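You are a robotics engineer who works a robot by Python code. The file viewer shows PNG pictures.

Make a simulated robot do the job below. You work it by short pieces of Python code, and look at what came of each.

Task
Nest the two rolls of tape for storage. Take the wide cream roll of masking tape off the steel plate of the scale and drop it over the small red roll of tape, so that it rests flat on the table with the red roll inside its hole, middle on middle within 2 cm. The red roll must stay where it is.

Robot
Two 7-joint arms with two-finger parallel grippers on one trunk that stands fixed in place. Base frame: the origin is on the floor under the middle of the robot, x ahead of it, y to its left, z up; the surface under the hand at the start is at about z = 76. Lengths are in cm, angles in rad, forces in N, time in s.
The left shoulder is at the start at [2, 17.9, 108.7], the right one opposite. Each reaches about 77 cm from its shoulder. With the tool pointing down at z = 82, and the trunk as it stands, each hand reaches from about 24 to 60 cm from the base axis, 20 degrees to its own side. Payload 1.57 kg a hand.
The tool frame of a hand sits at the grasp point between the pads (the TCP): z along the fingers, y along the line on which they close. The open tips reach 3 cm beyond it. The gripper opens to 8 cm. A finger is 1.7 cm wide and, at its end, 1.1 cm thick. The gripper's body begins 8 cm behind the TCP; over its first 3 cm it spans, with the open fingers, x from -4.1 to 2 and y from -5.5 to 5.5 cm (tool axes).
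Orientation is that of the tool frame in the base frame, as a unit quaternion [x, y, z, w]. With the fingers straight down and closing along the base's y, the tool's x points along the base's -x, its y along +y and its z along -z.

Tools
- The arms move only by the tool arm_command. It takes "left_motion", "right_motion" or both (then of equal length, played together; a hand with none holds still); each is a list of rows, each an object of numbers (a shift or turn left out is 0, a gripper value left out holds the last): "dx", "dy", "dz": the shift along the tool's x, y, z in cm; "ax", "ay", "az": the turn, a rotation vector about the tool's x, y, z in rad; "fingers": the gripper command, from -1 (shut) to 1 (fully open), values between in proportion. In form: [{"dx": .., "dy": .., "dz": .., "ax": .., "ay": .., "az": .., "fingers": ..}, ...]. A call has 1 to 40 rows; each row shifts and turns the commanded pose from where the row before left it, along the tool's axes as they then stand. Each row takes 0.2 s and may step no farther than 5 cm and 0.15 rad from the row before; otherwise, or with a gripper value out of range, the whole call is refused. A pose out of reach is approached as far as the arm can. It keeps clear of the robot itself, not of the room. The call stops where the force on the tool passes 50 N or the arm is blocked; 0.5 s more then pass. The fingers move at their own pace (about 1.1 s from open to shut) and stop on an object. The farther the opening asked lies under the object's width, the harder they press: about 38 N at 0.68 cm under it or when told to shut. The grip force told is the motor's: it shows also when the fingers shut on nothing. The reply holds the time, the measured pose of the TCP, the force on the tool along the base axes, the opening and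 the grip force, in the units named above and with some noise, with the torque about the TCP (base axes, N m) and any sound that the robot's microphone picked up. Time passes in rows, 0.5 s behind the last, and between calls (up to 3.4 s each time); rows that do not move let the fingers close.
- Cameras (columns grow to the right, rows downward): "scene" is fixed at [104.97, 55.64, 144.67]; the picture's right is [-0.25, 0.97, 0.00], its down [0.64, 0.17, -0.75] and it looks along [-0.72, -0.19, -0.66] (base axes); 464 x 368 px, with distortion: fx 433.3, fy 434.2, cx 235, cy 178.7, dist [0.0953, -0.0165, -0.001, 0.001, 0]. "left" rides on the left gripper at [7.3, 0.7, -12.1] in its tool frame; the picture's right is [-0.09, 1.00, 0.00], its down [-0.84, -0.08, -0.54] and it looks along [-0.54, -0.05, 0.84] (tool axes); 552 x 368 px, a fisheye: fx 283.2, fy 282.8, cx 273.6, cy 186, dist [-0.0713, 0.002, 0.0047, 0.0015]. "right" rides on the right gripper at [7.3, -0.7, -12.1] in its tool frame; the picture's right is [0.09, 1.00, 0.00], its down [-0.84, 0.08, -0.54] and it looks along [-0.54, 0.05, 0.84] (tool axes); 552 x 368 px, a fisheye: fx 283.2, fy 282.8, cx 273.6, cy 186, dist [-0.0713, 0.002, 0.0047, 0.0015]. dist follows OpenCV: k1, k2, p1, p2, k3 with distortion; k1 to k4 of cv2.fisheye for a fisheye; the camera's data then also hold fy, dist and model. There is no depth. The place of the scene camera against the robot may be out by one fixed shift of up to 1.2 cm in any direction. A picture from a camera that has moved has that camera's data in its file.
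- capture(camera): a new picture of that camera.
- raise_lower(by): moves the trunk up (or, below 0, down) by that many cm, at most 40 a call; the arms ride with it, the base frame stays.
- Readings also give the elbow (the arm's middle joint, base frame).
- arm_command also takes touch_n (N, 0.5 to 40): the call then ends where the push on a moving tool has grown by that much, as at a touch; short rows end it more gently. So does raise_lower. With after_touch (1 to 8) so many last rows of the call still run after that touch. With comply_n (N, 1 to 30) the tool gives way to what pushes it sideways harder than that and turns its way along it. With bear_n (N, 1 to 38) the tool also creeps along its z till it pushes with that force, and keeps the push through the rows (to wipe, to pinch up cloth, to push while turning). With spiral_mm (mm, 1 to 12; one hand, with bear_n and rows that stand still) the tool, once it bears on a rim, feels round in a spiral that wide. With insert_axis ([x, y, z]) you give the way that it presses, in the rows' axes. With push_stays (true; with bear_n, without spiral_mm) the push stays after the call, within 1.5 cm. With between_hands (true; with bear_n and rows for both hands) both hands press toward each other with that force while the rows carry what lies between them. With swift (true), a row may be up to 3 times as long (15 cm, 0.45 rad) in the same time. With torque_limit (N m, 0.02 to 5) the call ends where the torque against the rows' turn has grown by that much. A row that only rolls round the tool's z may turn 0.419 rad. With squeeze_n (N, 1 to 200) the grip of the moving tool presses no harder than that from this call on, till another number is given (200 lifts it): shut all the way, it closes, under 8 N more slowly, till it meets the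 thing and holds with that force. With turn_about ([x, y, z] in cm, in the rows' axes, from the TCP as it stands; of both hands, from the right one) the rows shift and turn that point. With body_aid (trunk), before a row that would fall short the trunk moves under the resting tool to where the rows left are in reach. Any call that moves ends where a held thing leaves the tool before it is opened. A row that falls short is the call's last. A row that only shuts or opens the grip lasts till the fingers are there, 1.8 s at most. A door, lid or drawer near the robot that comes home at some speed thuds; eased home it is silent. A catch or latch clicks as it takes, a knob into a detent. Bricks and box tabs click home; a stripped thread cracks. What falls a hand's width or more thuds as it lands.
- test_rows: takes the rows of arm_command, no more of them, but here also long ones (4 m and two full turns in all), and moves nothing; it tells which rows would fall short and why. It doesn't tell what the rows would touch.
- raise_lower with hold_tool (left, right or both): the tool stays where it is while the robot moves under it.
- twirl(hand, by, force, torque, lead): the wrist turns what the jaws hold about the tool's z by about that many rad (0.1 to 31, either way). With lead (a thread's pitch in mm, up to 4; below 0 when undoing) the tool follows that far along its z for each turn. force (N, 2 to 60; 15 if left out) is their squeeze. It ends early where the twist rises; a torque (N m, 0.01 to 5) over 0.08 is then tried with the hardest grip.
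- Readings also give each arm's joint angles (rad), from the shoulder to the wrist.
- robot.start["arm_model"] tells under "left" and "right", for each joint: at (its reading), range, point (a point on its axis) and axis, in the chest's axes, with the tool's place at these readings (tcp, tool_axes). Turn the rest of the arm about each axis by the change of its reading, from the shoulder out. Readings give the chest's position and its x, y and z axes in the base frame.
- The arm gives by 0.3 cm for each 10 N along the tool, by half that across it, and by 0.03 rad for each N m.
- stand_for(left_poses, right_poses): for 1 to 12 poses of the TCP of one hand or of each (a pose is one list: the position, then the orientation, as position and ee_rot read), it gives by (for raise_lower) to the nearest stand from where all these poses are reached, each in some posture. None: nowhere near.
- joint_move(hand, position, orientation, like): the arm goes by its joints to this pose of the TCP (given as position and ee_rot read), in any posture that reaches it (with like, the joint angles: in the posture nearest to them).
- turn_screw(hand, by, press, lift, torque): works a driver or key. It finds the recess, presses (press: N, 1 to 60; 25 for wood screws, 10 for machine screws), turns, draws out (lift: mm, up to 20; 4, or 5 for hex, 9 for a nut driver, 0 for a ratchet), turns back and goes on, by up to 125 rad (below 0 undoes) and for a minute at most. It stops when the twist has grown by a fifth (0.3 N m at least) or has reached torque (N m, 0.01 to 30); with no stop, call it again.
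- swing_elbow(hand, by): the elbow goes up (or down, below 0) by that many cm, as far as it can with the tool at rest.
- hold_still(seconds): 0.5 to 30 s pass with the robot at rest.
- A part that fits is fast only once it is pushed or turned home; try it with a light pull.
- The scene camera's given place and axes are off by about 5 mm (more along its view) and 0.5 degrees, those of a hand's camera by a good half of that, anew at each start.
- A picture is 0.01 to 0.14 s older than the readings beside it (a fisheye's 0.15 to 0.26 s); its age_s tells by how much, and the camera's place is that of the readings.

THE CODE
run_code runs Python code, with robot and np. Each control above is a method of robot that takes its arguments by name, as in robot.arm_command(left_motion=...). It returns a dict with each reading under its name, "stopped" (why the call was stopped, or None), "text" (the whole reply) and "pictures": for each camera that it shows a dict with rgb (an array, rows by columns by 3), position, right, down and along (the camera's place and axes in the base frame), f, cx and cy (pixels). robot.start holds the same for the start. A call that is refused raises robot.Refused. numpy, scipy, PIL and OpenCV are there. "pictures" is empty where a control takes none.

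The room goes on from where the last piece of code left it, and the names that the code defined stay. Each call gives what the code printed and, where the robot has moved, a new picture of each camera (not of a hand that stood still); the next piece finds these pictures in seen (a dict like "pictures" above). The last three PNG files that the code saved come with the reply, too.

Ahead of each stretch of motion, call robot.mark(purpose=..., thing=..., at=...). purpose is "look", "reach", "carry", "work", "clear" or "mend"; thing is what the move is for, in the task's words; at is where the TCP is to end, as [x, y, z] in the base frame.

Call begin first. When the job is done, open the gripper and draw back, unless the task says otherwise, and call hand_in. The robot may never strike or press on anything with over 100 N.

Request:
begin()

```text
The code runs in /workdir/runs/start0.
t: 0.0
left_position: [37.48, 38.79, 102.03]
left_ee_rot: [-0.001, 1.0, 0.0, 0.0]
left_wrist_force: [-0.3, 0.6, -0.1]
left_torque: [-0.01, 0.0, -0.01]
left_grip_width: 7.98
left_grasp_force: 0.0
left_joint angles: [-0.452, 2.072, 0.531, 1.571, 2.018, -1.593, 0.248]
left_elbow: [10.82, 42.85, 121.41]
right_position: [39.93, 3.14, 101.09]
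right_ee_rot: [0.0, 1.0, 0.0, -0.001]
right_wrist_force: [0.3, -0.6, 0.1]
right_torque: [0.0, 0.0, 0.02]
right_grip_width: 8.0
right_grasp_force: 0.0
right_joint angles: [1.672, 0.175, -1.237, 1.463, -1.504, 1.929, -1.826]
right_elbow: [31.04, -20.33, 112.45]
trunk travel left (down, up): [-14.0, 43.0]
chest position: [-0.07, 0.04, 108.7]
chest axes: [[1.0, 0.0, 0.0], [0.0, 1.0, 0.0], [0.0, 0.0, 1.0]]
at 0 s; pictures: scene, right, left
```

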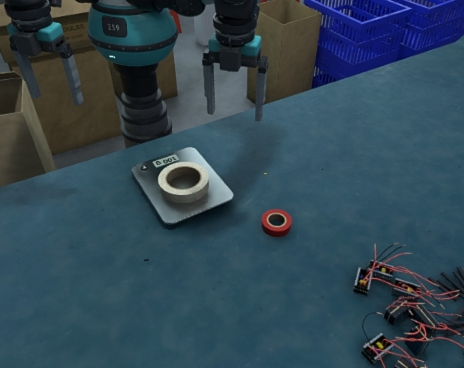

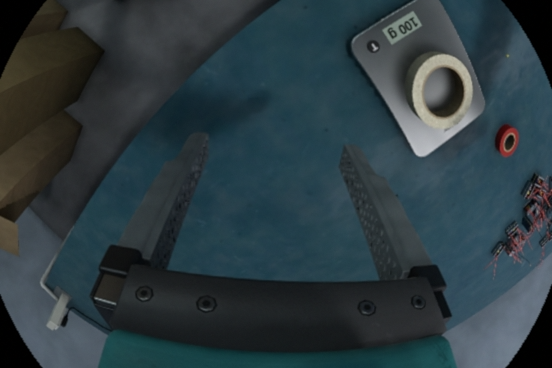

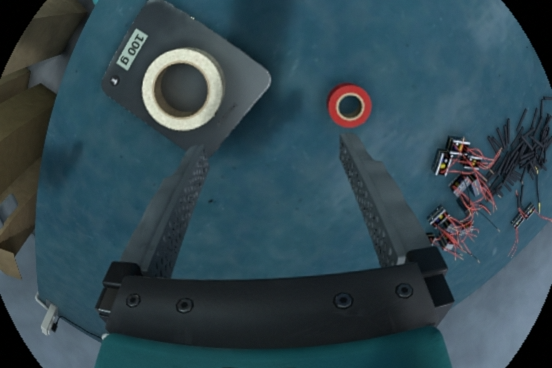

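```python
import cv2
from PIL import Image
P=robot.start['pictures']
for k,p in P.items():
    print(k,{a:(b if a!='rgb' else b.shape) for a,b in p.items()})
print(robot.start['arm_model'])
def crop(p,x0,y0,x1,y1,s,name):
    im=p['rgb'][y0:y1,x0:x1]
    im=cv2.resize(im,None,fx=s,fy=s,interpolation=cv2.INTER_CUBIC)
    Image.fromarray(im).save(name)
crop(P['scene'],120,130,310,250,6,'a.png')
crop(P['left'],90,0,390,170,4,'b.png')
crop(P['right'],340,0,540,170,5,'c.png')
```

```text
scene {'position': array([104.97,  55.64, 144.67]), 'right': array([-0.2548,  0.967 ,  0.    ]), 'down': array([ 0.6405,  0.1688, -0.7492]), 'along': array([-0.7245, -0.1909, -0.6623]), 'f': 433.3, 'cx': 235.0, 'cy': 178.7, 'fy': 434.2, 'dist': array([ 0.0953, -0.0165, -0.001 ,  0.001 ,  0.    ]), 'model': 'radial', 'age_s': 0.116, 'rgb': (368, 464, 3)}
right {'position': array([ 32.63,   2.6 , 113.17]), 'right': array([-9.270e-02,  9.957e-01,  5.000e-04]), 'down': array([0.8366, 0.0776, 0.5422]), 'along': array([ 0.5398,  0.0507, -0.8403]), 'f': 283.2, 'cx': 273.6, 'cy': 186.0, 'fy': 282.8, 'dist': array([-0.0713,  0.002 ,  0.0047,  0.0015]), 'model': 'fisheye', 'age_s': 0.194, 'rgb': (368, 552, 3)}
left {'position': array([ 30.2 ,  39.36, 114.2 ]), 'right': array([9.140e-02, 9.959e-01, 2.000e-04]), 'down': array([ 0.8367, -0.0769,  0.5422]), 'along': array([ 0.54  , -0.0495, -0.8403]), 'f': 283.2, 'cx': 273.6, 'cy': 186.0, 'fy': 282.8, 'dist': array([-0.0713,  0.002 ,  0.0047,  0.0015]), 'model': 'fisheye', 'age_s': 0.21, 'rgb': (368, 552, 3)}
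{'left': {'at': [-0.45239, 2.07153, 0.53145, 1.57097, 2.01708, -1.59349, 0.24696], 'range': [[-1.15192, 2.96706], [-0.40143, 2.56563], [-2.56563, 2.56563], [0.03491, 2.51327], [-2.86234, 2.86234], [-2.00713, 2.00713], [-3.00197, 3.00197]], 'point': [[2.0, 11.32, 0.0], [2.0, 17.92, 0.0], [3.83, 25.59, 3.77], [10.86, 42.78, 12.64], [19.79, 43.17, 14.06], [37.51, 38.72, 14.48], [37.52, 38.72, 8.98]], 'axis': [[0.0, -1.0, 0.0], [0.8994, 0.0, -0.4371], [-0.2099, -0.8772, -0.4318], [0.1252, 0.4139, -0.9017], [-0.9697, 0.2434, -0.023], [-0.2434, -0.9699, -0.0004], [-0.0004, -0.0003, 1.0]], 'slides': [False, False, False, False, False, False, False], 'tcp': [37.52, 38.73, -6.52], 'tool_axes': [[-1.0, -0.0011, -0.0004], [-0.0011, 1.0, 0.0003], [0.0004, 0.0003, -1.0]]}, 'right': {'at': [1.67133, 0.17506, -1.23761, 1.46346, -1.50517, 1.92894, -1.82474], 'range': [[-1.15192, 2.96706], [-0.40143, 2.56563], [-2.56563, 2.56563], [0.03491, 2.51327], [-2.86234, 2.86234], [-2.00713, 2.00713], [-3.00197, 3.00197]], 'point': [[2.0, -11.32, 0.0], [2.0, -17.92, 0.0], [10.56, -19.44, 0.86], [30.9, -20.36, 3.84], [35.64, -13.34, 7.03], [39.94, 3.23, 13.44], [39.94, 3.23, 7.94]], 'axis': [[0.0, -1.0, 0.0], [0.1003, 0.0, -0.995], [0.9797, -0.1742, 0.0987], [-0.1515, -0.3221, 0.9345], [0.2352, 0.9065, 0.3505], [-0.9679, 0.2512, -0.0001], [0.0001, 0.0, -1.0]], 'slides': [False, False, False, False, False, False, False], 'tcp': [39.94, 3.23, -7.56], 'tool_axes': [[-1.0, -0.0001, -0.0001], [-0.0001, 1.0, 0.0], [0.0001, 0.0, -1.0]]}}
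at 0 s; pictures: a.png, b.png, c.png
```

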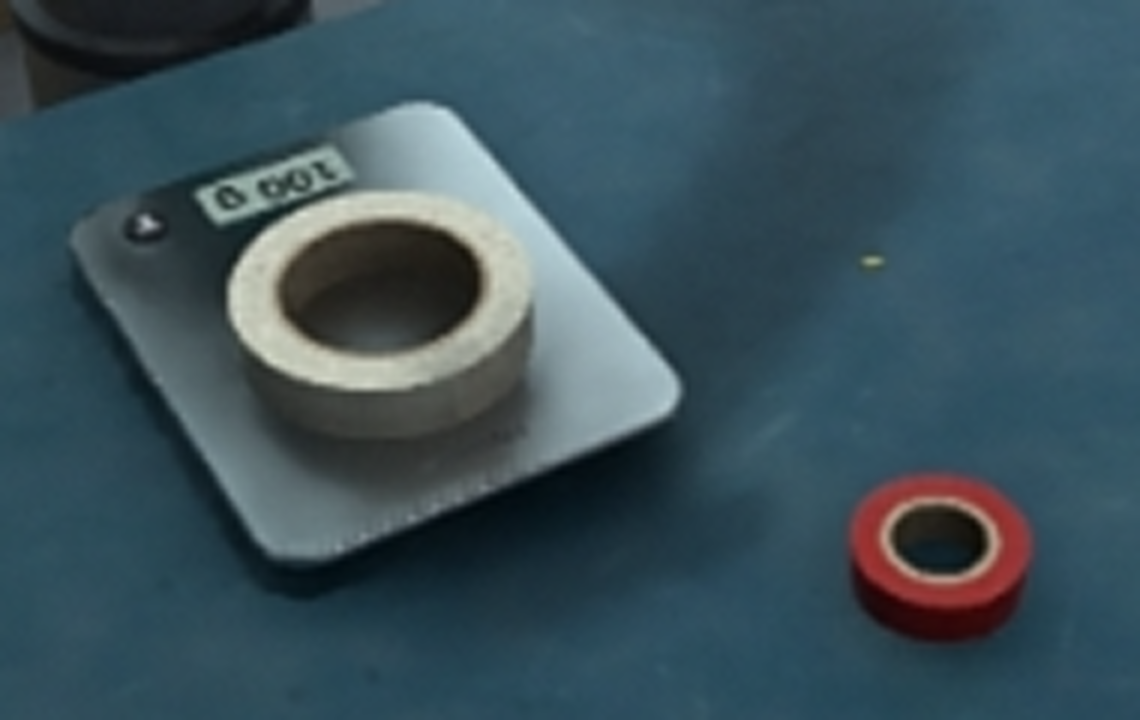

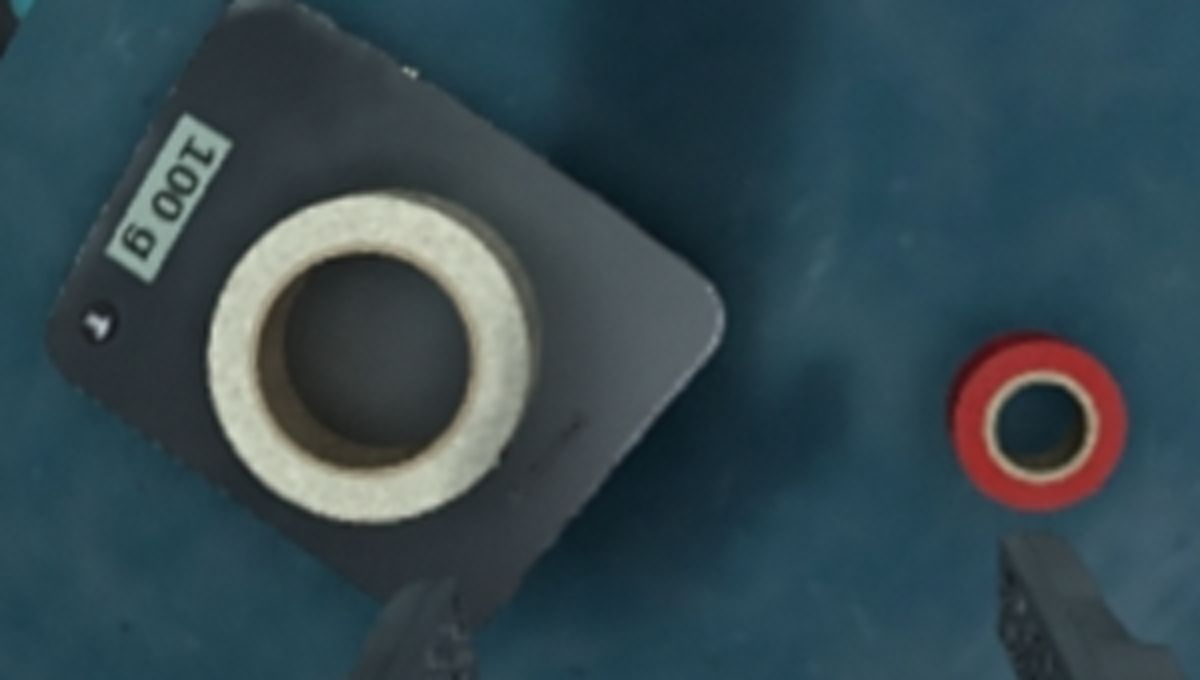

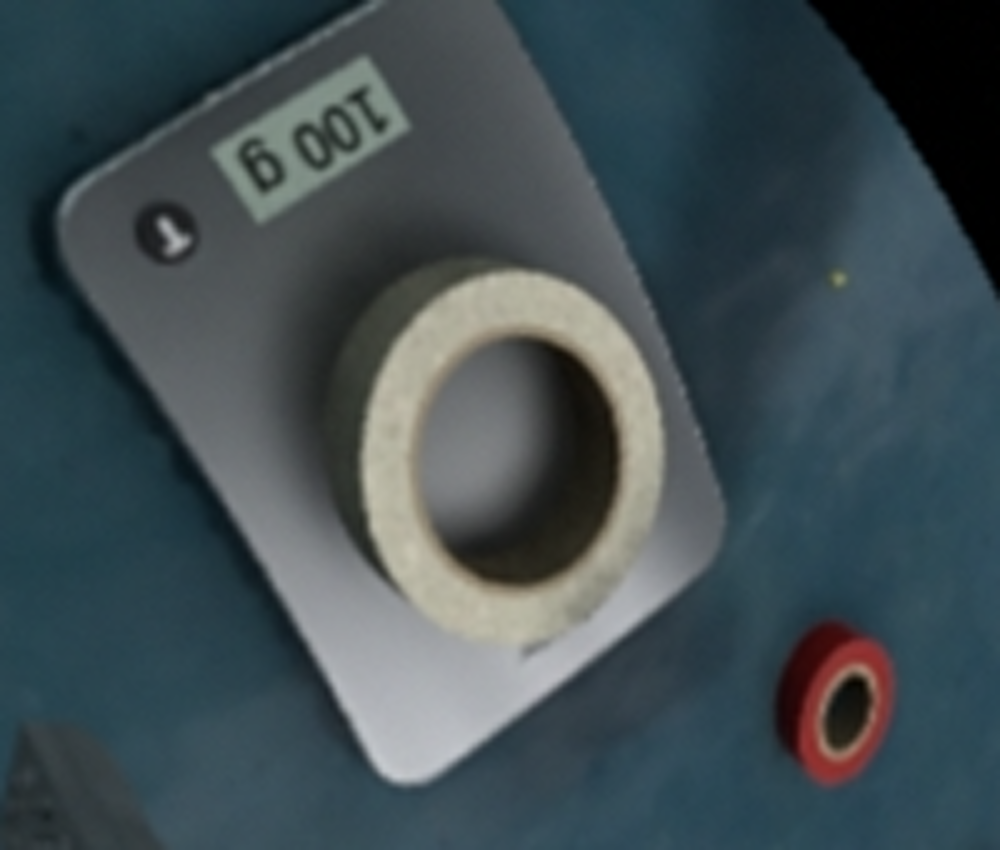

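```python
from scipy.optimize import least_squares
from scipy.spatial.transform import Rotation as Rot
from scipy.ndimage import map_coordinates
def KM(p): return np.array([[p['f'],0,p['cx']],[0,p['fy'],p['cy']],[0,0,1.]])
def RM(p): return np.array([p['right'],p['down'],p['along']])
def proj(p,X):
    X=np.atleast_2d(np.array(X,float)); C=(X-p['position'])@RM(p).T
    if p['model']=='fisheye':
        uv,_=cv2.fisheye.projectPoints(C.reshape(-1,1,3),np.zeros(3),np.zeros(3),KM(p),np.array(p['dist'],float))
    else:
        uv,_=cv2.projectPoints(C.reshape(-1,1,3),np.zeros(3),np.zeros(3),KM(p),np.array(p['dist'],float))
    return uv.reshape(-1,2)
def ray(p,uv):
    uv=np.array(uv,float).reshape(-1,1,2)
    if p['model']=='fisheye': n=cv2.fisheye.undistortPoints(uv,KM(p),np.array(p['dist'],float))
    else: n=cv2.undistortPoints(uv,KM(p),np.array(p['dist'],float))
    n=n.reshape(-1,2); d=np.c_[n,np.ones(len(n))]@RM(p)
    return d/np.linalg.norm(d,axis=1)[:,None]
def onz(p,uv,z):
    d=ray(p,uv); t=(z-p['position'][2])/d[:,2]
    return p['position']+d*t[:,None]
def tri(obs):
    A=np.zeros((3,3));b=np.zeros(3)
    for p,uv in obs:
        d=ray(p,uv)[0];M=np.eye(3)-np.outer(d,d);A+=M;b+=M@p['position']
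    X=np.linalg.solve(A,b)
    return X,[np.round(proj(p,X)[0]-uv,1) for p,uv in obs]
S,L,R=P['scene'],P['left'],P['right']
def cs(x,y): return np.array([120+(x+.5)/6-.5,130+(y+.5)/6-.5])
def cl(x,y): return np.array([90+(x+.5)/4-.5,(y+.5)/4-.5])
def cr(x,y): return np.array([340+(x+.5)/5-.5,(y+.5)/5-.5])
print('T',tri([(S,cs(145,225)),(L,cl(98,323)),(R,cr(168,233))]))
print('cream',tri([(S,cs(381,287)),(L,cl(366,359)),(R,cr(517,459))]))
print('red',tri([(S,cs(941,538)),(L,cl(1041,425)),(R,cr(847,712))]))
print('yellow',tri([(S,cs(872,262)),(R,cr(839,278))]))
print('disp',tri([(S,cs(196,189)),(L,cl(107,256)),(R,cr(212,150))]))
print('disp',tri([(S,cs(333,146)),(L,cl(187,114)),(R,cr(367,55))]))
print('disp',tri([(S,cs(356,178)),(L,cl(233,143)),(R,cr(411,128))]))
print('disp',tri([(S,cs(216,224)),(L,cl(149,283)),(R,cr(259,224))]))
def circ(c,r,n=72):
    a=np.linspace(0,2*np.pi,n,endpoint=False)
    return np.c_[c[0]+r*np.cos(a),c[1]+r*np.sin(a),np.full(n,c[2])]
```

```text
T (array([33.19173358, 15.04211947, 77.79592642]), [array([3.6, 0.2]), array([-2.9,  1.6]), array([-3.1,  1. ])])
cream (array([36.54922158, 26.25688991, 79.85346663]), [array([3.4, 0.3]), array([-4.4,  1.2]), array([-1.5,  0.9])])
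red (array([41.54367103, 48.45864017, 77.64359213]), [array([ 2.2, -0.8]), array([-2.6, -0.3]), array([-0.7,  0.9])])
yellow (array([25.80767601, 42.51591635, 76.18609516]), [array([ 0.9, -1.2]), array([-1.5,  0.5])])
disp (array([30.62348373, 16.02627966, 77.78903827]), [array([3.2, 0.3]), array([-3.2,  0.9]), array([-2.4,  1.4])])
disp (array([26.34190178, 20.28046807, 77.68335861]), [array([3.1, 0. ]), array([-3.5,  1.3]), array([-2.1,  0.9])])
disp (array([28.03355272, 21.9350582 , 77.68259821]), [array([ 3.2, -0.1]), array([-3.6,  1.6]), array([-2.1,  0.7])])
disp (array([32.2810567 , 17.62983277, 77.71176413]), [array([3.4, 0. ]), array([-3. ,  1.5]), array([-2.8,  0.9])])
at 0 s; pictures: none, as the robot has not moved
```

```python
for nm,p,f,pts in [('S',S,cs,dict(co=[(227,295),(535,280),(380,189),(380,390)],ci=[(279,290),(484,285),(380,219),(380,355)],ro=[(850,540),(1033,540),(941,474),(941,609)])),
                   ('L',L,cl,dict(co=[(207,360),(531,360),(372,193),(368,523)],ci=[(258,360),(471,360),(366,252),(365,467)],ro=[(953,425),(1128,425),(1040,337),(1040,512)])),
                   ('R',R,cr,dict(co=[(362,460),(664,460),(515,268),(515,646)],ci=[(415,460),(619,460),(519,334),(517,586)],ro=[(797,725),(894,695),(860,638),(830,785)]))]:
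    for k,z in (('co',80.5),('ci',80.5),('ro',77.8)):
        X=onz(p,[f(*q) for q in pts[k]],z)
        s=least_squares(lambda v:np.hypot(X[:,0]-v[0],X[:,1]-v[1])-v[2],[X[:,0].mean(),X[:,1].mean(),4])
        print(nm,k,np.round(s.x,2),np.round(s.fun,2))
crop(S,190,20,290,135,8,'a.png')
crop(S,0,0,100,115,8,'b.png')
crop(L,150,110,410,290,4,'c.png')
```

```text
S co [37.21 25.77  5.71] [ 0.01  0.01 -0.01 -0.01]
S ci [37.2  25.77  3.84] [-0.02 -0.02  0.02  0.02]
S ro [42.11 48.1   3.21] [-0.01 -0.01  0.01  0.01]
L co [36.45 26.91  5.59] [-0.01 -0.01  0.01  0.01]
L ci [36.43 26.93  3.64] [ 0.01  0.01 -0.01 -0.01]
L ro [41.6  48.84  3.19] [-0.03 -0.02  0.03  0.02]
R co [36.28 26.36  5.55] [-0.02 -0.02  0.02  0.02]
R ci [36.32 26.25  3.72] [ 0.02  0.02 -0.02 -0.02]
R ro [41.31 48.44  3.21] [ 0.07  0.06 -0.07 -0.06]
at 0 s; pictures: a.png, b.png, c.png
```

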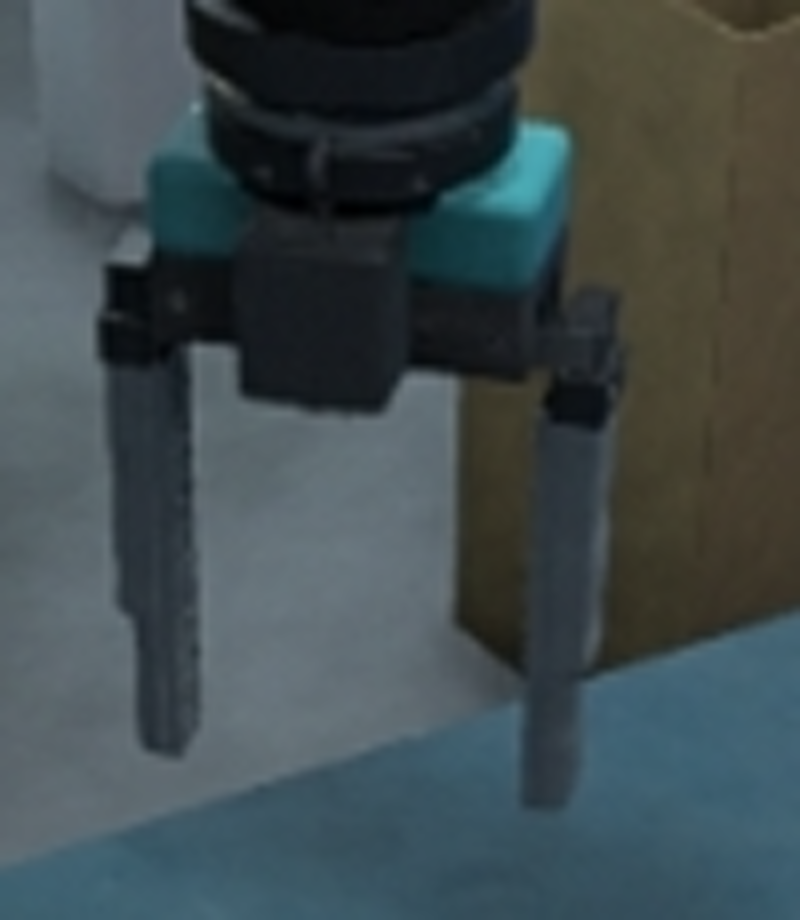

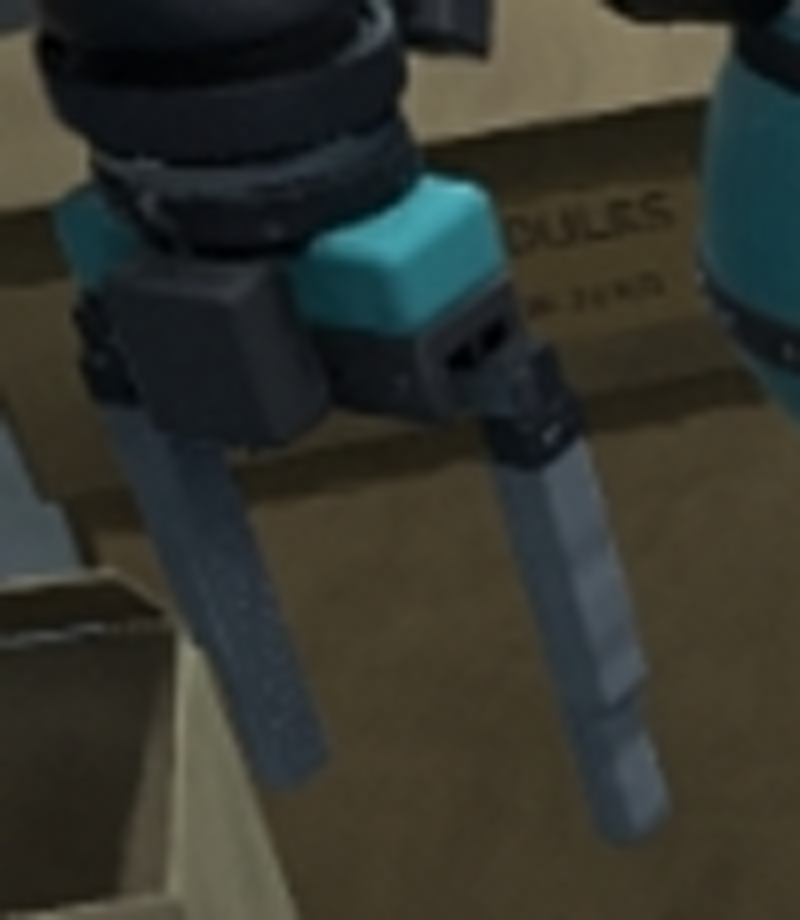

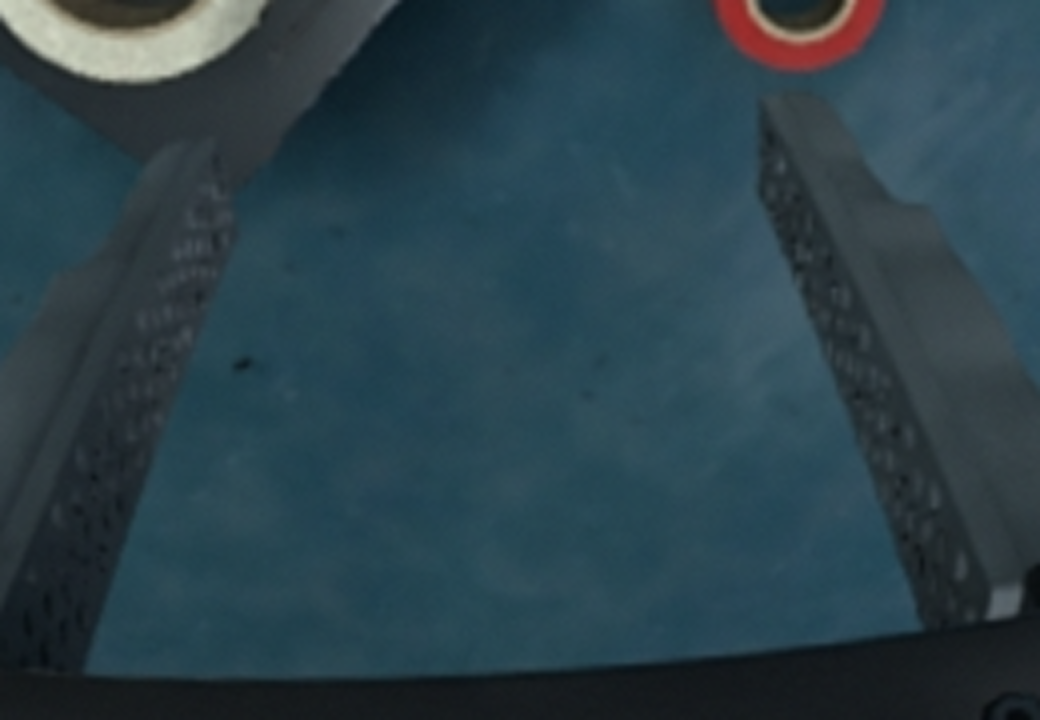

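```python
def avgcap(cam,n=6):
    ps=[robot.capture(camera=cam)['pictures'][cam] for _ in range(n)]
    q=dict(ps[-1]); q['rgb']=np.clip(np.mean([x['rgb'].astype(float) for x in ps],0),0,255).astype(np.uint8)
    for k in ('position','right','down','along'): q[k]=np.mean([x[k] for x in ps],0)
    return q
S,L,R=avgcap('scene'),avgcap('left'),avgcap('right')
def crop(p,x0,y0,x1,y1,s,name,curves=(),gam=1.0):
    im=p['rgb'][y0:y1,x0:x1]
    im=(255*(im/255.)**gam).astype(np.uint8)
    im=np.ascontiguousarray(cv2.resize(im,None,fx=s,fy=s,interpolation=cv2.INTER_CUBIC))
    for X,col in curves:
        for u,v in proj(p,X):
            cv2.circle(im,(int(round((u-x0+.5)*s-.5)),int(round((v-y0+.5)*s-.5))),1,col,-1)
    Image.fromarray(im).save(name)
crop(S,150,150,300,245,8,'a.png',gam=.65)
crop(L,130,35,240,145,9,'b.png',gam=.65)
crop(R,395,40,530,165,8,'c.png',gam=.65)
print(L['position'],R['position'])
```

```text
[ 30.2   39.36 114.2 ] [ 32.63   2.6  113.17]
at 0 s; pictures: a.png, b.png, c.png
```

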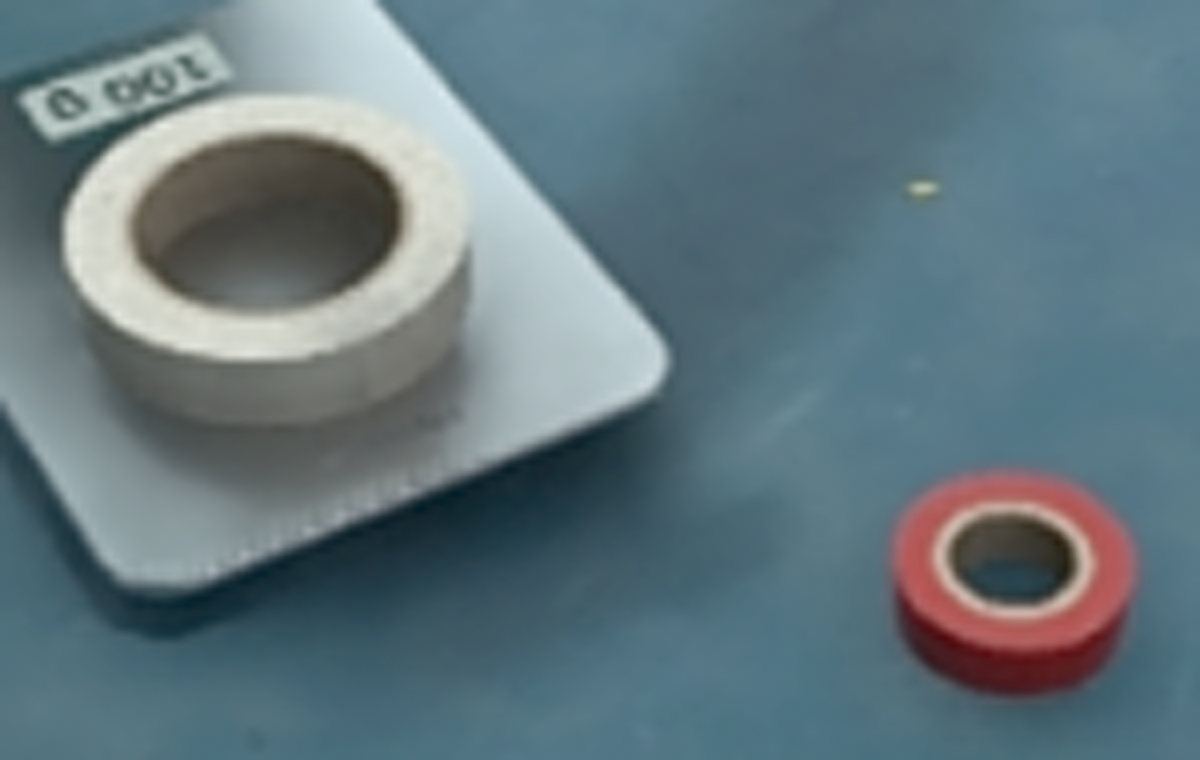

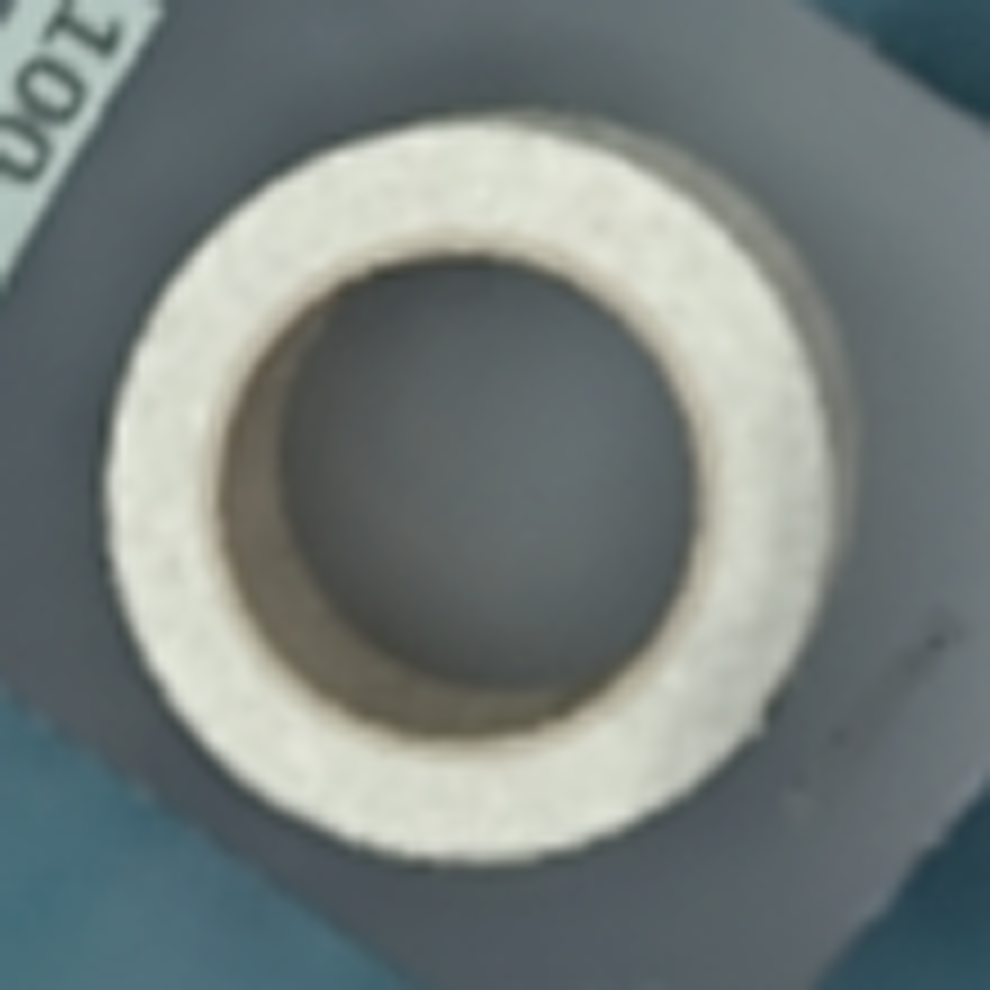

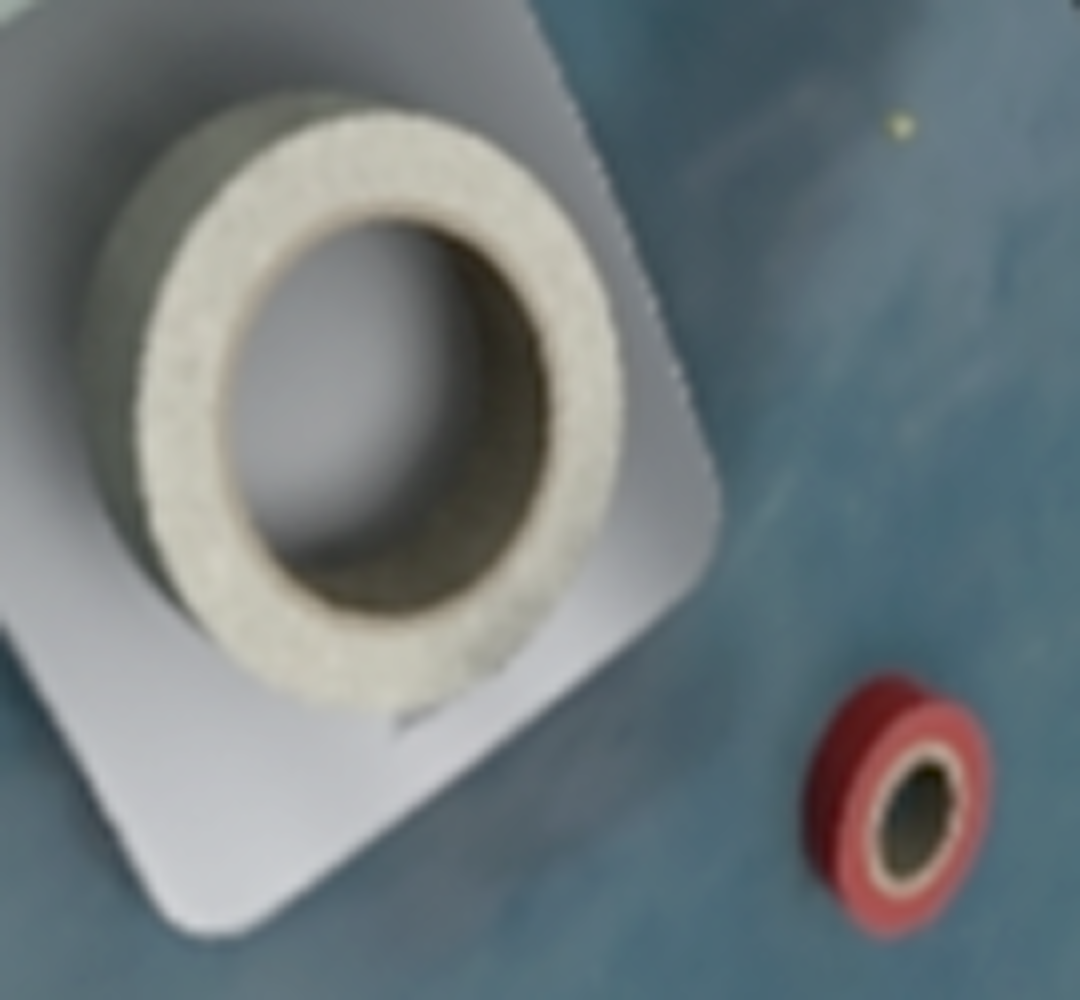

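```python
def mk(x0,y0,s): return lambda x,y: np.array([x0+(x+.5)/s-.5,y0+(y+.5)/s-.5])
fs,fl,fr=mk(150,150,8),mk(130,35,9),mk(395,40,8)
def edges(p,c,r,chan,sign,w=0.5,angs=None,thr=3):
    im=p['rgb'].astype(float)
    g=im.mean(2) if chan=='g' else im[...,0]-0.5*(im[...,1]+im[...,2]) if chan=='rc' else im[...,0]
    out=[]
    for a in (np.linspace(0,2*np.pi,48,endpoint=False) if angs is None else angs):
        rr=np.linspace(r-w,r+w,41)
        uv=proj(p,np.c_[c[0]+rr*np.cos(a),c[1]+rr*np.sin(a),np.full(41,c[2])])
        if uv.min()<1 or uv[:,0].max()>g.shape[1]-2 or uv[:,1].max()>g.shape[0]-2: continue
        v=map_coordinates(g,[uv[:,1],uv[:,0]],order=3)
        d=sign*np.gradient(v); i=np.argmax(d)
        if 2<i<38 and sign*(v[-1]-v[0])>thr*5: out.append(uv[i])
    return np.array(out)
cams={'S':S,'L':L,'R':R}
init={'S':((37.2,25.77),(42.11,48.1)),'L':((36.45,26.92),(41.6,48.84)),'R':((36.3,26.3),(41.31,48.44))}
E=[]
for k,p in cams.items():
    c,r=init[k]
    E.append((k,'co',edges(p,(*c,80.5),5.6,'r',-1)))
    E.append((k,'ci',edges(p,(*c,80.5),3.72,'r',1)))
    E.append((k,'ro',edges(p,(*r,77.8),3.2,'r',-1)))
    E.append((k,'ri',edges(p,(*r,77.8),1.7,'r',1)))
E.append(('S','cob',np.array([fs(*q) for q in [(270,427),(200,419),(350,416),(420,380),(140,385)]])))
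E.append(('S','cib',np.array([fs(*q) for q in [(260,198),(200,214),(170,240)]])))
E.append(('L','cib',np.array([fl(*q) for q in [(281,480),(300,565),(360,640),(440,683),(520,691),(287,400)]])))
E.append(('L','cob',np.array([fl(*q) for q in [(600,118),(700,163),(790,250),(845,360),(858,440)]])))
E.append(('R','cob',np.array([fr(*q) for q in [(300,90),(200,125),(120,215),(82,340),(95,480)]])))
E.append(('S','rob',np.array([fs(*q) for q in [(1020,695),(960,683),(1080,681),(915,650),(1118,645)]])))
E.append(('R','rob',np.array([fr(*q) for q in [(803,810),(817,745),(850,693),(890,674),(812,865)]])))
pts={'T':{'S':cs(145,225),'L':cl(98,323),'R':cr(168,233)},
 'd1':{'S':cs(196,189),'L':cl(107,256),'R':cr(212,150)},
 'd2':{'S':cs(333,146),'L':cl(187,114),'R':cr(367,55)},
 'd3':{'S':cs(356,178),'L':cl(233,143),'R':cr(411,128)},
 'd4':{'S':cs(216,224),'L':cl(149,283),'R':cr(259,224)},
 'y':{'S':fs(922,188),'R':fr(902,126)},
 'k':{'S':np.array([146,260.]),'L':mk(150,110,4)(244,364)}}
a_,b_=mk(190,20,8),mk(0,0,8)
tips=[('S',[37.48+.6,38.79-4.5,99.03],a_(163,753)),('S',[37.48+.6,38.79+4.5,99.03],a_(545,808)),
      ('S',[39.93+.6,3.14-4.5,98.09],b_(277,790)),('S',[39.93+.6,3.14+4.5,98.09],b_(620,842))]
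def adj(p,v):
    q=dict(p); M=Rot.from_rotvec(v[3:6]).as_matrix()
    q['position']=p['position']+v[:3]
    for k in ('right','down','along'): q[k]=M@p[k]
    return q
def rings(g):
    cx,cy,zt,zs,ro,ri,rx,ry,rz,zb,rro,rri=g
    return dict(co=(cx,cy,zt,ro),ci=(cx,cy,zt,ri),cob=(cx,cy,zs,ro),cib=(cx,cy,zs,ri),ro=(rx,ry,rz,rro),ri=(rx,ry,rz,rri),rob=(rx,ry,zb,rro))
def res(v):
    C={k:adj(cams[k],v[6*i:6*i+6]) for i,k in enumerate('SLR')}
    g=v[18:30]; G=rings(g); r=[]
    for k,n,uv in E:
        x,y,z,rad=G[n]; X=onz(C[k],uv,z)
        r+=list((np.hypot(X[:,0]-x,X[:,1]-y)-rad)/(0.15 if len(uv)>10 else 0.08))
    for i,(n,o) in enumerate(pts.items()):
        X=v[30+3*i:33+3*i]
        for k,uv in o.items(): r+=list((proj(C[k],X)[0]-uv)/0.5)
        if n[0]=='d': r.append((X[2]-g[3])/0.1)
        if n in 'yk': r.append((X[2]-g[9])/0.1)
    for k,X,uv in tips: r+=list((proj(C[k],X)[0]-uv)/1.2)
    r+=list(v[0:3]/0.9)+list(v[3:6]/0.007)+list(v[6:9]/0.2)+list(v[9:12]/0.004)+list(v[12:15]/0.2)+list(v[15:18]/0.004)
    return np.array(r)
v0=np.r_[np.zeros(18),36.4,26.6,80.5,77.7,5.6,3.75,41.5,48.6,77.8,76,3.2,1.7,np.concatenate([tri([(cams[k],uv) for k,uv in o.items()])[0] for o in pts.values()])]
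s=least_squares(res,v0,loss='soft_l1',x_scale='jac')
sd=np.sqrt(np.diag(np.linalg.inv(s.jac.T@s.jac)))
np.set_printoptions(precision=3,suppress=True,linewidth=150)
print(s.x[:18].reshape(3,6)); print(s.x[18:30]); print(sd[18:30]); print(s.x[30:].reshape(-1,3)); print(np.std(s.fun),s.fun[-26:])
C={k:adj(cams[k],s.x[6*i:6*i+6]) for i,k in enumerate('SLR')}
cv=[(circ(g[:3],g[3]),(255,255,0) if n[-1]=='b' else (0,255,0)) for n,g in rings(s.x[18:30]).items()]
crop(C['S'],150,150,300,245,8,'a.png',cv,.65);crop(C['L'],130,35,390,145,5,'b.png',cv,.65);crop(C['R'],395,40,530,165,8,'c.png',cv,.65)
s0=s
```

```text
[[-1.113  0.201 -0.389  0.003 -0.004 -0.005]
 [-0.043  0.006  0.103 -0.003 -0.     0.003]
 [ 0.036 -0.052  0.149 -0.    -0.003 -0.003]]
[36.565 26.619 80.109 77.644  5.599  3.782 41.636 48.79  77.665 75.955  3.15   1.667]
[0.152 0.126 0.198 0.212 0.03  0.023 0.176 0.183 0.228 0.238 0.021 0.016]
[[33.142 15.435 77.805]
 [30.544 16.382 77.685]
 [26.289 20.652 77.62 ]
 [27.986 22.32  77.629]
 [32.236 18.015 77.679]
 [25.795 43.235 75.946]
 [56.936 26.024 75.909]]
0.471480411180575 [ 0.935 -0.06   0.151 -0.036 -0.333 -0.664 -0.845 -0.39  -1.236  0.224 -0.432  0.473 -0.504 -0.658 -0.217  0.031  0.513 -0.731 -0.057  0.666  0.181
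 -0.258  0.745 -0.063 -0.849 -0.675]
at 0 s; pictures: a.png, b.png, c.png
```

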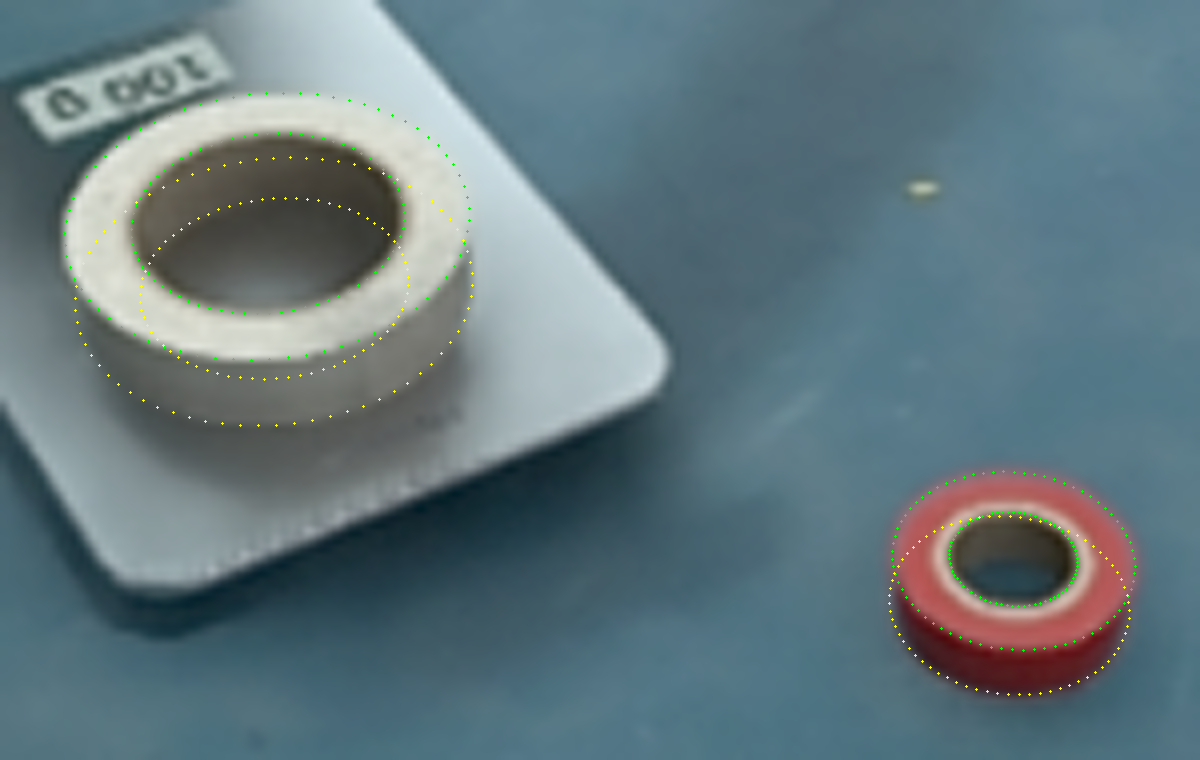

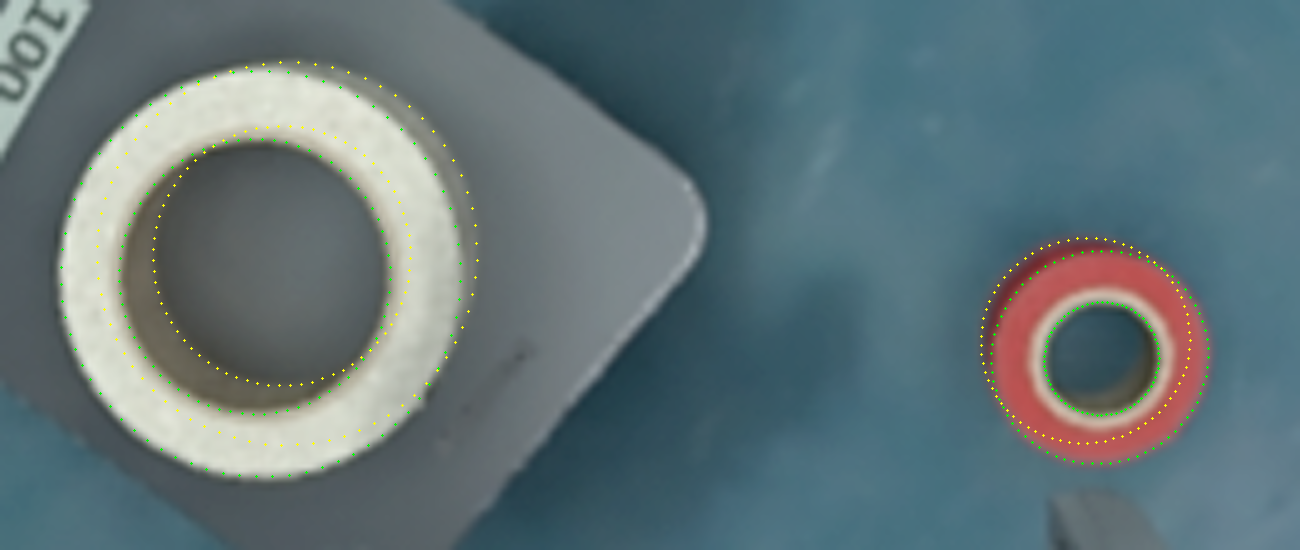

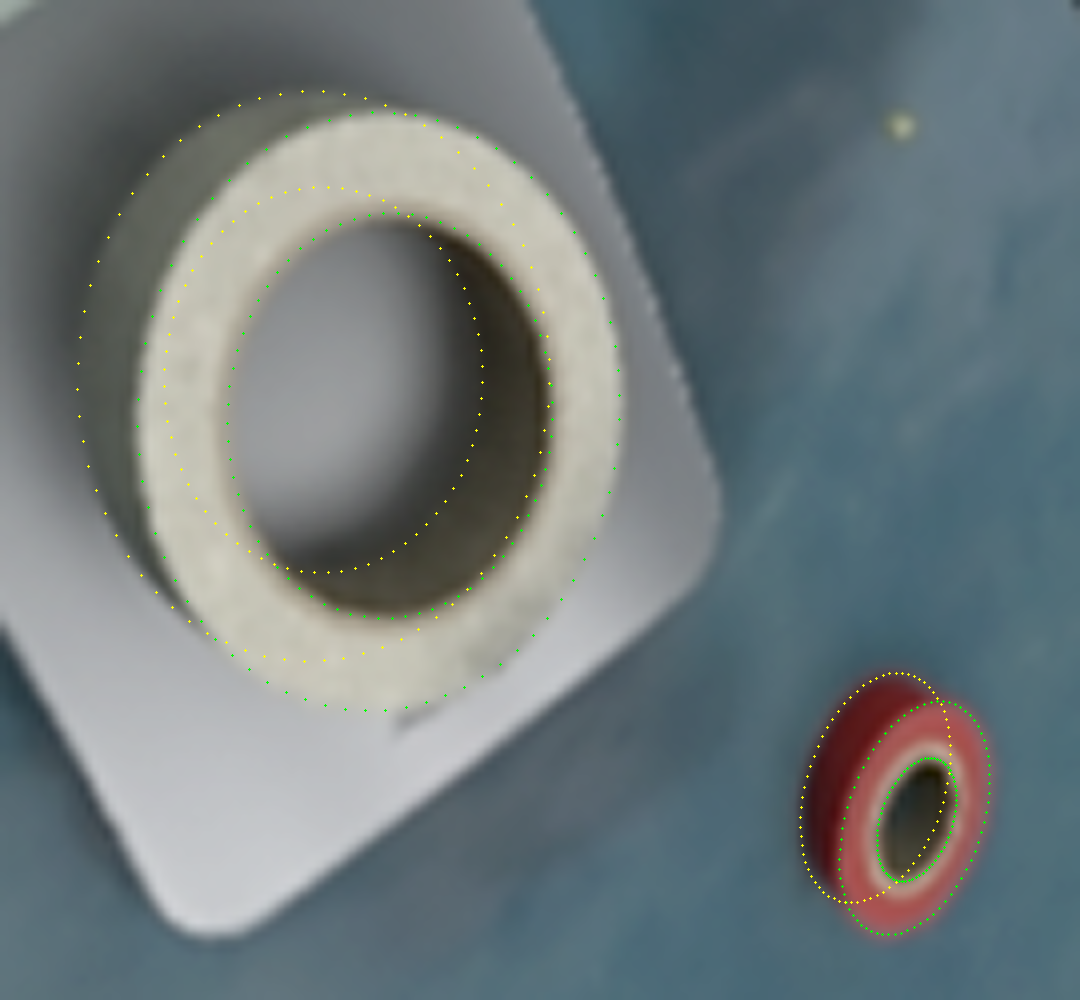

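```python
Rdown=Rot.from_quat([0,1,0,0])
def rows_for(st,pts,fing=None,Rg=None):
    p=np.array(st['left_position'],float); R0=Rot.from_quat(st['left_ee_rot']); Rc=R0
    n=len(pts); rows=[]
    dv=np.zeros(3) if Rg is None else (R0.inv()*Rg).as_rotvec()/n
    for i,q in enumerate(pts):
        d=Rc.inv().apply(np.array(q)-p); p=np.array(q,float)
        r=dict(dx=float(d[0]),dy=float(d[1]),dz=float(d[2]),ax=float(dv[0]),ay=float(dv[1]),az=float(dv[2]))
        if fing is not None: r['fingers']=float(fing[i] if np.ndim(fing) else fing)
        rows.append(r); Rc=Rc*Rot.from_rotvec(dv)
    return rows
def bez(ctrl,n):
    ctrl=np.array(ctrl,float); out=[]
    for i in range(1,n+1):
        t=i/n; t=t*t*(3-2*t); c=ctrl.copy()
        while len(c)>1: c=c[:-1]*(1-t)+c[1:]*t
        out.append(c[0])
    return out
st=robot.start
p0=np.array(st['left_position'])
pre=np.array([36.57,21.93,85.5])
path=bez([p0,[37,28,99],[36.57,21.93,94],pre],12)
full=path+[[36.57,21.93,81.9],[36.57,21.93,86],[39,33,86],[41.64,44.1,85],[41.64,44.1,80.9]]
print(robot.test_rows(left_motion=rows_for(st,full,Rg=Rdown))['text'])
print(np.linalg.norm(np.diff([p0]+path,axis=0),axis=1))
```

```text
every row is in reach
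[0.657 1.77  2.542 2.971 3.106 3.03  2.841 2.607 2.327 1.932 1.337 0.498]
at 0 s; pictures: scene
```

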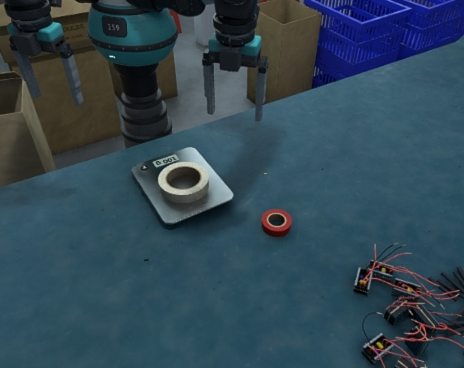

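```python
robot.mark(purpose='reach',thing='wide cream roll of masking tape',at=[36.57,21.93,81.9])
st=robot.arm_command(left_motion=rows_for(st,path,fing=0.05,Rg=Rdown))
print(st['text'])
S1,L1,R1=avgcap('scene'),avgcap('left'),avgcap('right')
st1=st
crop(S1,140,110,240,220,9,'a.png',gam=.65);crop(L1,180,40,460,240,4,'b.png',gam=.65);crop(R1,370,20,500,145,8,'c.png',gam=.65)
```

```text
t: 2.9
left_position: [36.54, 21.83, 85.66]
left_ee_rot: [-0.001, 1.0, 0.0, 0.0]
left_wrist_force: [-0.8, -0.1, 0.2]
left_torque: [0.02, -0.01, 0.0]
left_grip_width: 4.21
left_grasp_force: 0.0
left_joint angles: [-0.852, 2.36, 0.539, 2.011, 1.878, -0.967, 0.873]
left_elbow: [19.78, 37.41, 121.09]
right_position: [39.94, 3.14, 101.09]
right_ee_rot: [0.0, 1.0, 0.0, -0.001]
right_wrist_force: [0.1, 0.5, 0.2]
right_torque: [0.02, -0.02, -0.01]
right_grip_width: 8.0
right_grasp_force: 0.2
right_joint angles: [1.672, 0.175, -1.237, 1.464, -1.504, 1.929, -1.826]
right_elbow: [31.04, -20.33, 112.45]
left joints allow a turn about the tool's z of: [3.84, -2.269]
trunk travel left (down, up): [-14.0, 43.0]
chest position: [-0.07, 0.04, 108.7]
chest axes: [[1.0, 0.0, 0.0], [0.0, 1.0, 0.0], [0.0, 0.0, 1.0]]
at 3 s; pictures: scene, left, a.png, b.png, c.png
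```

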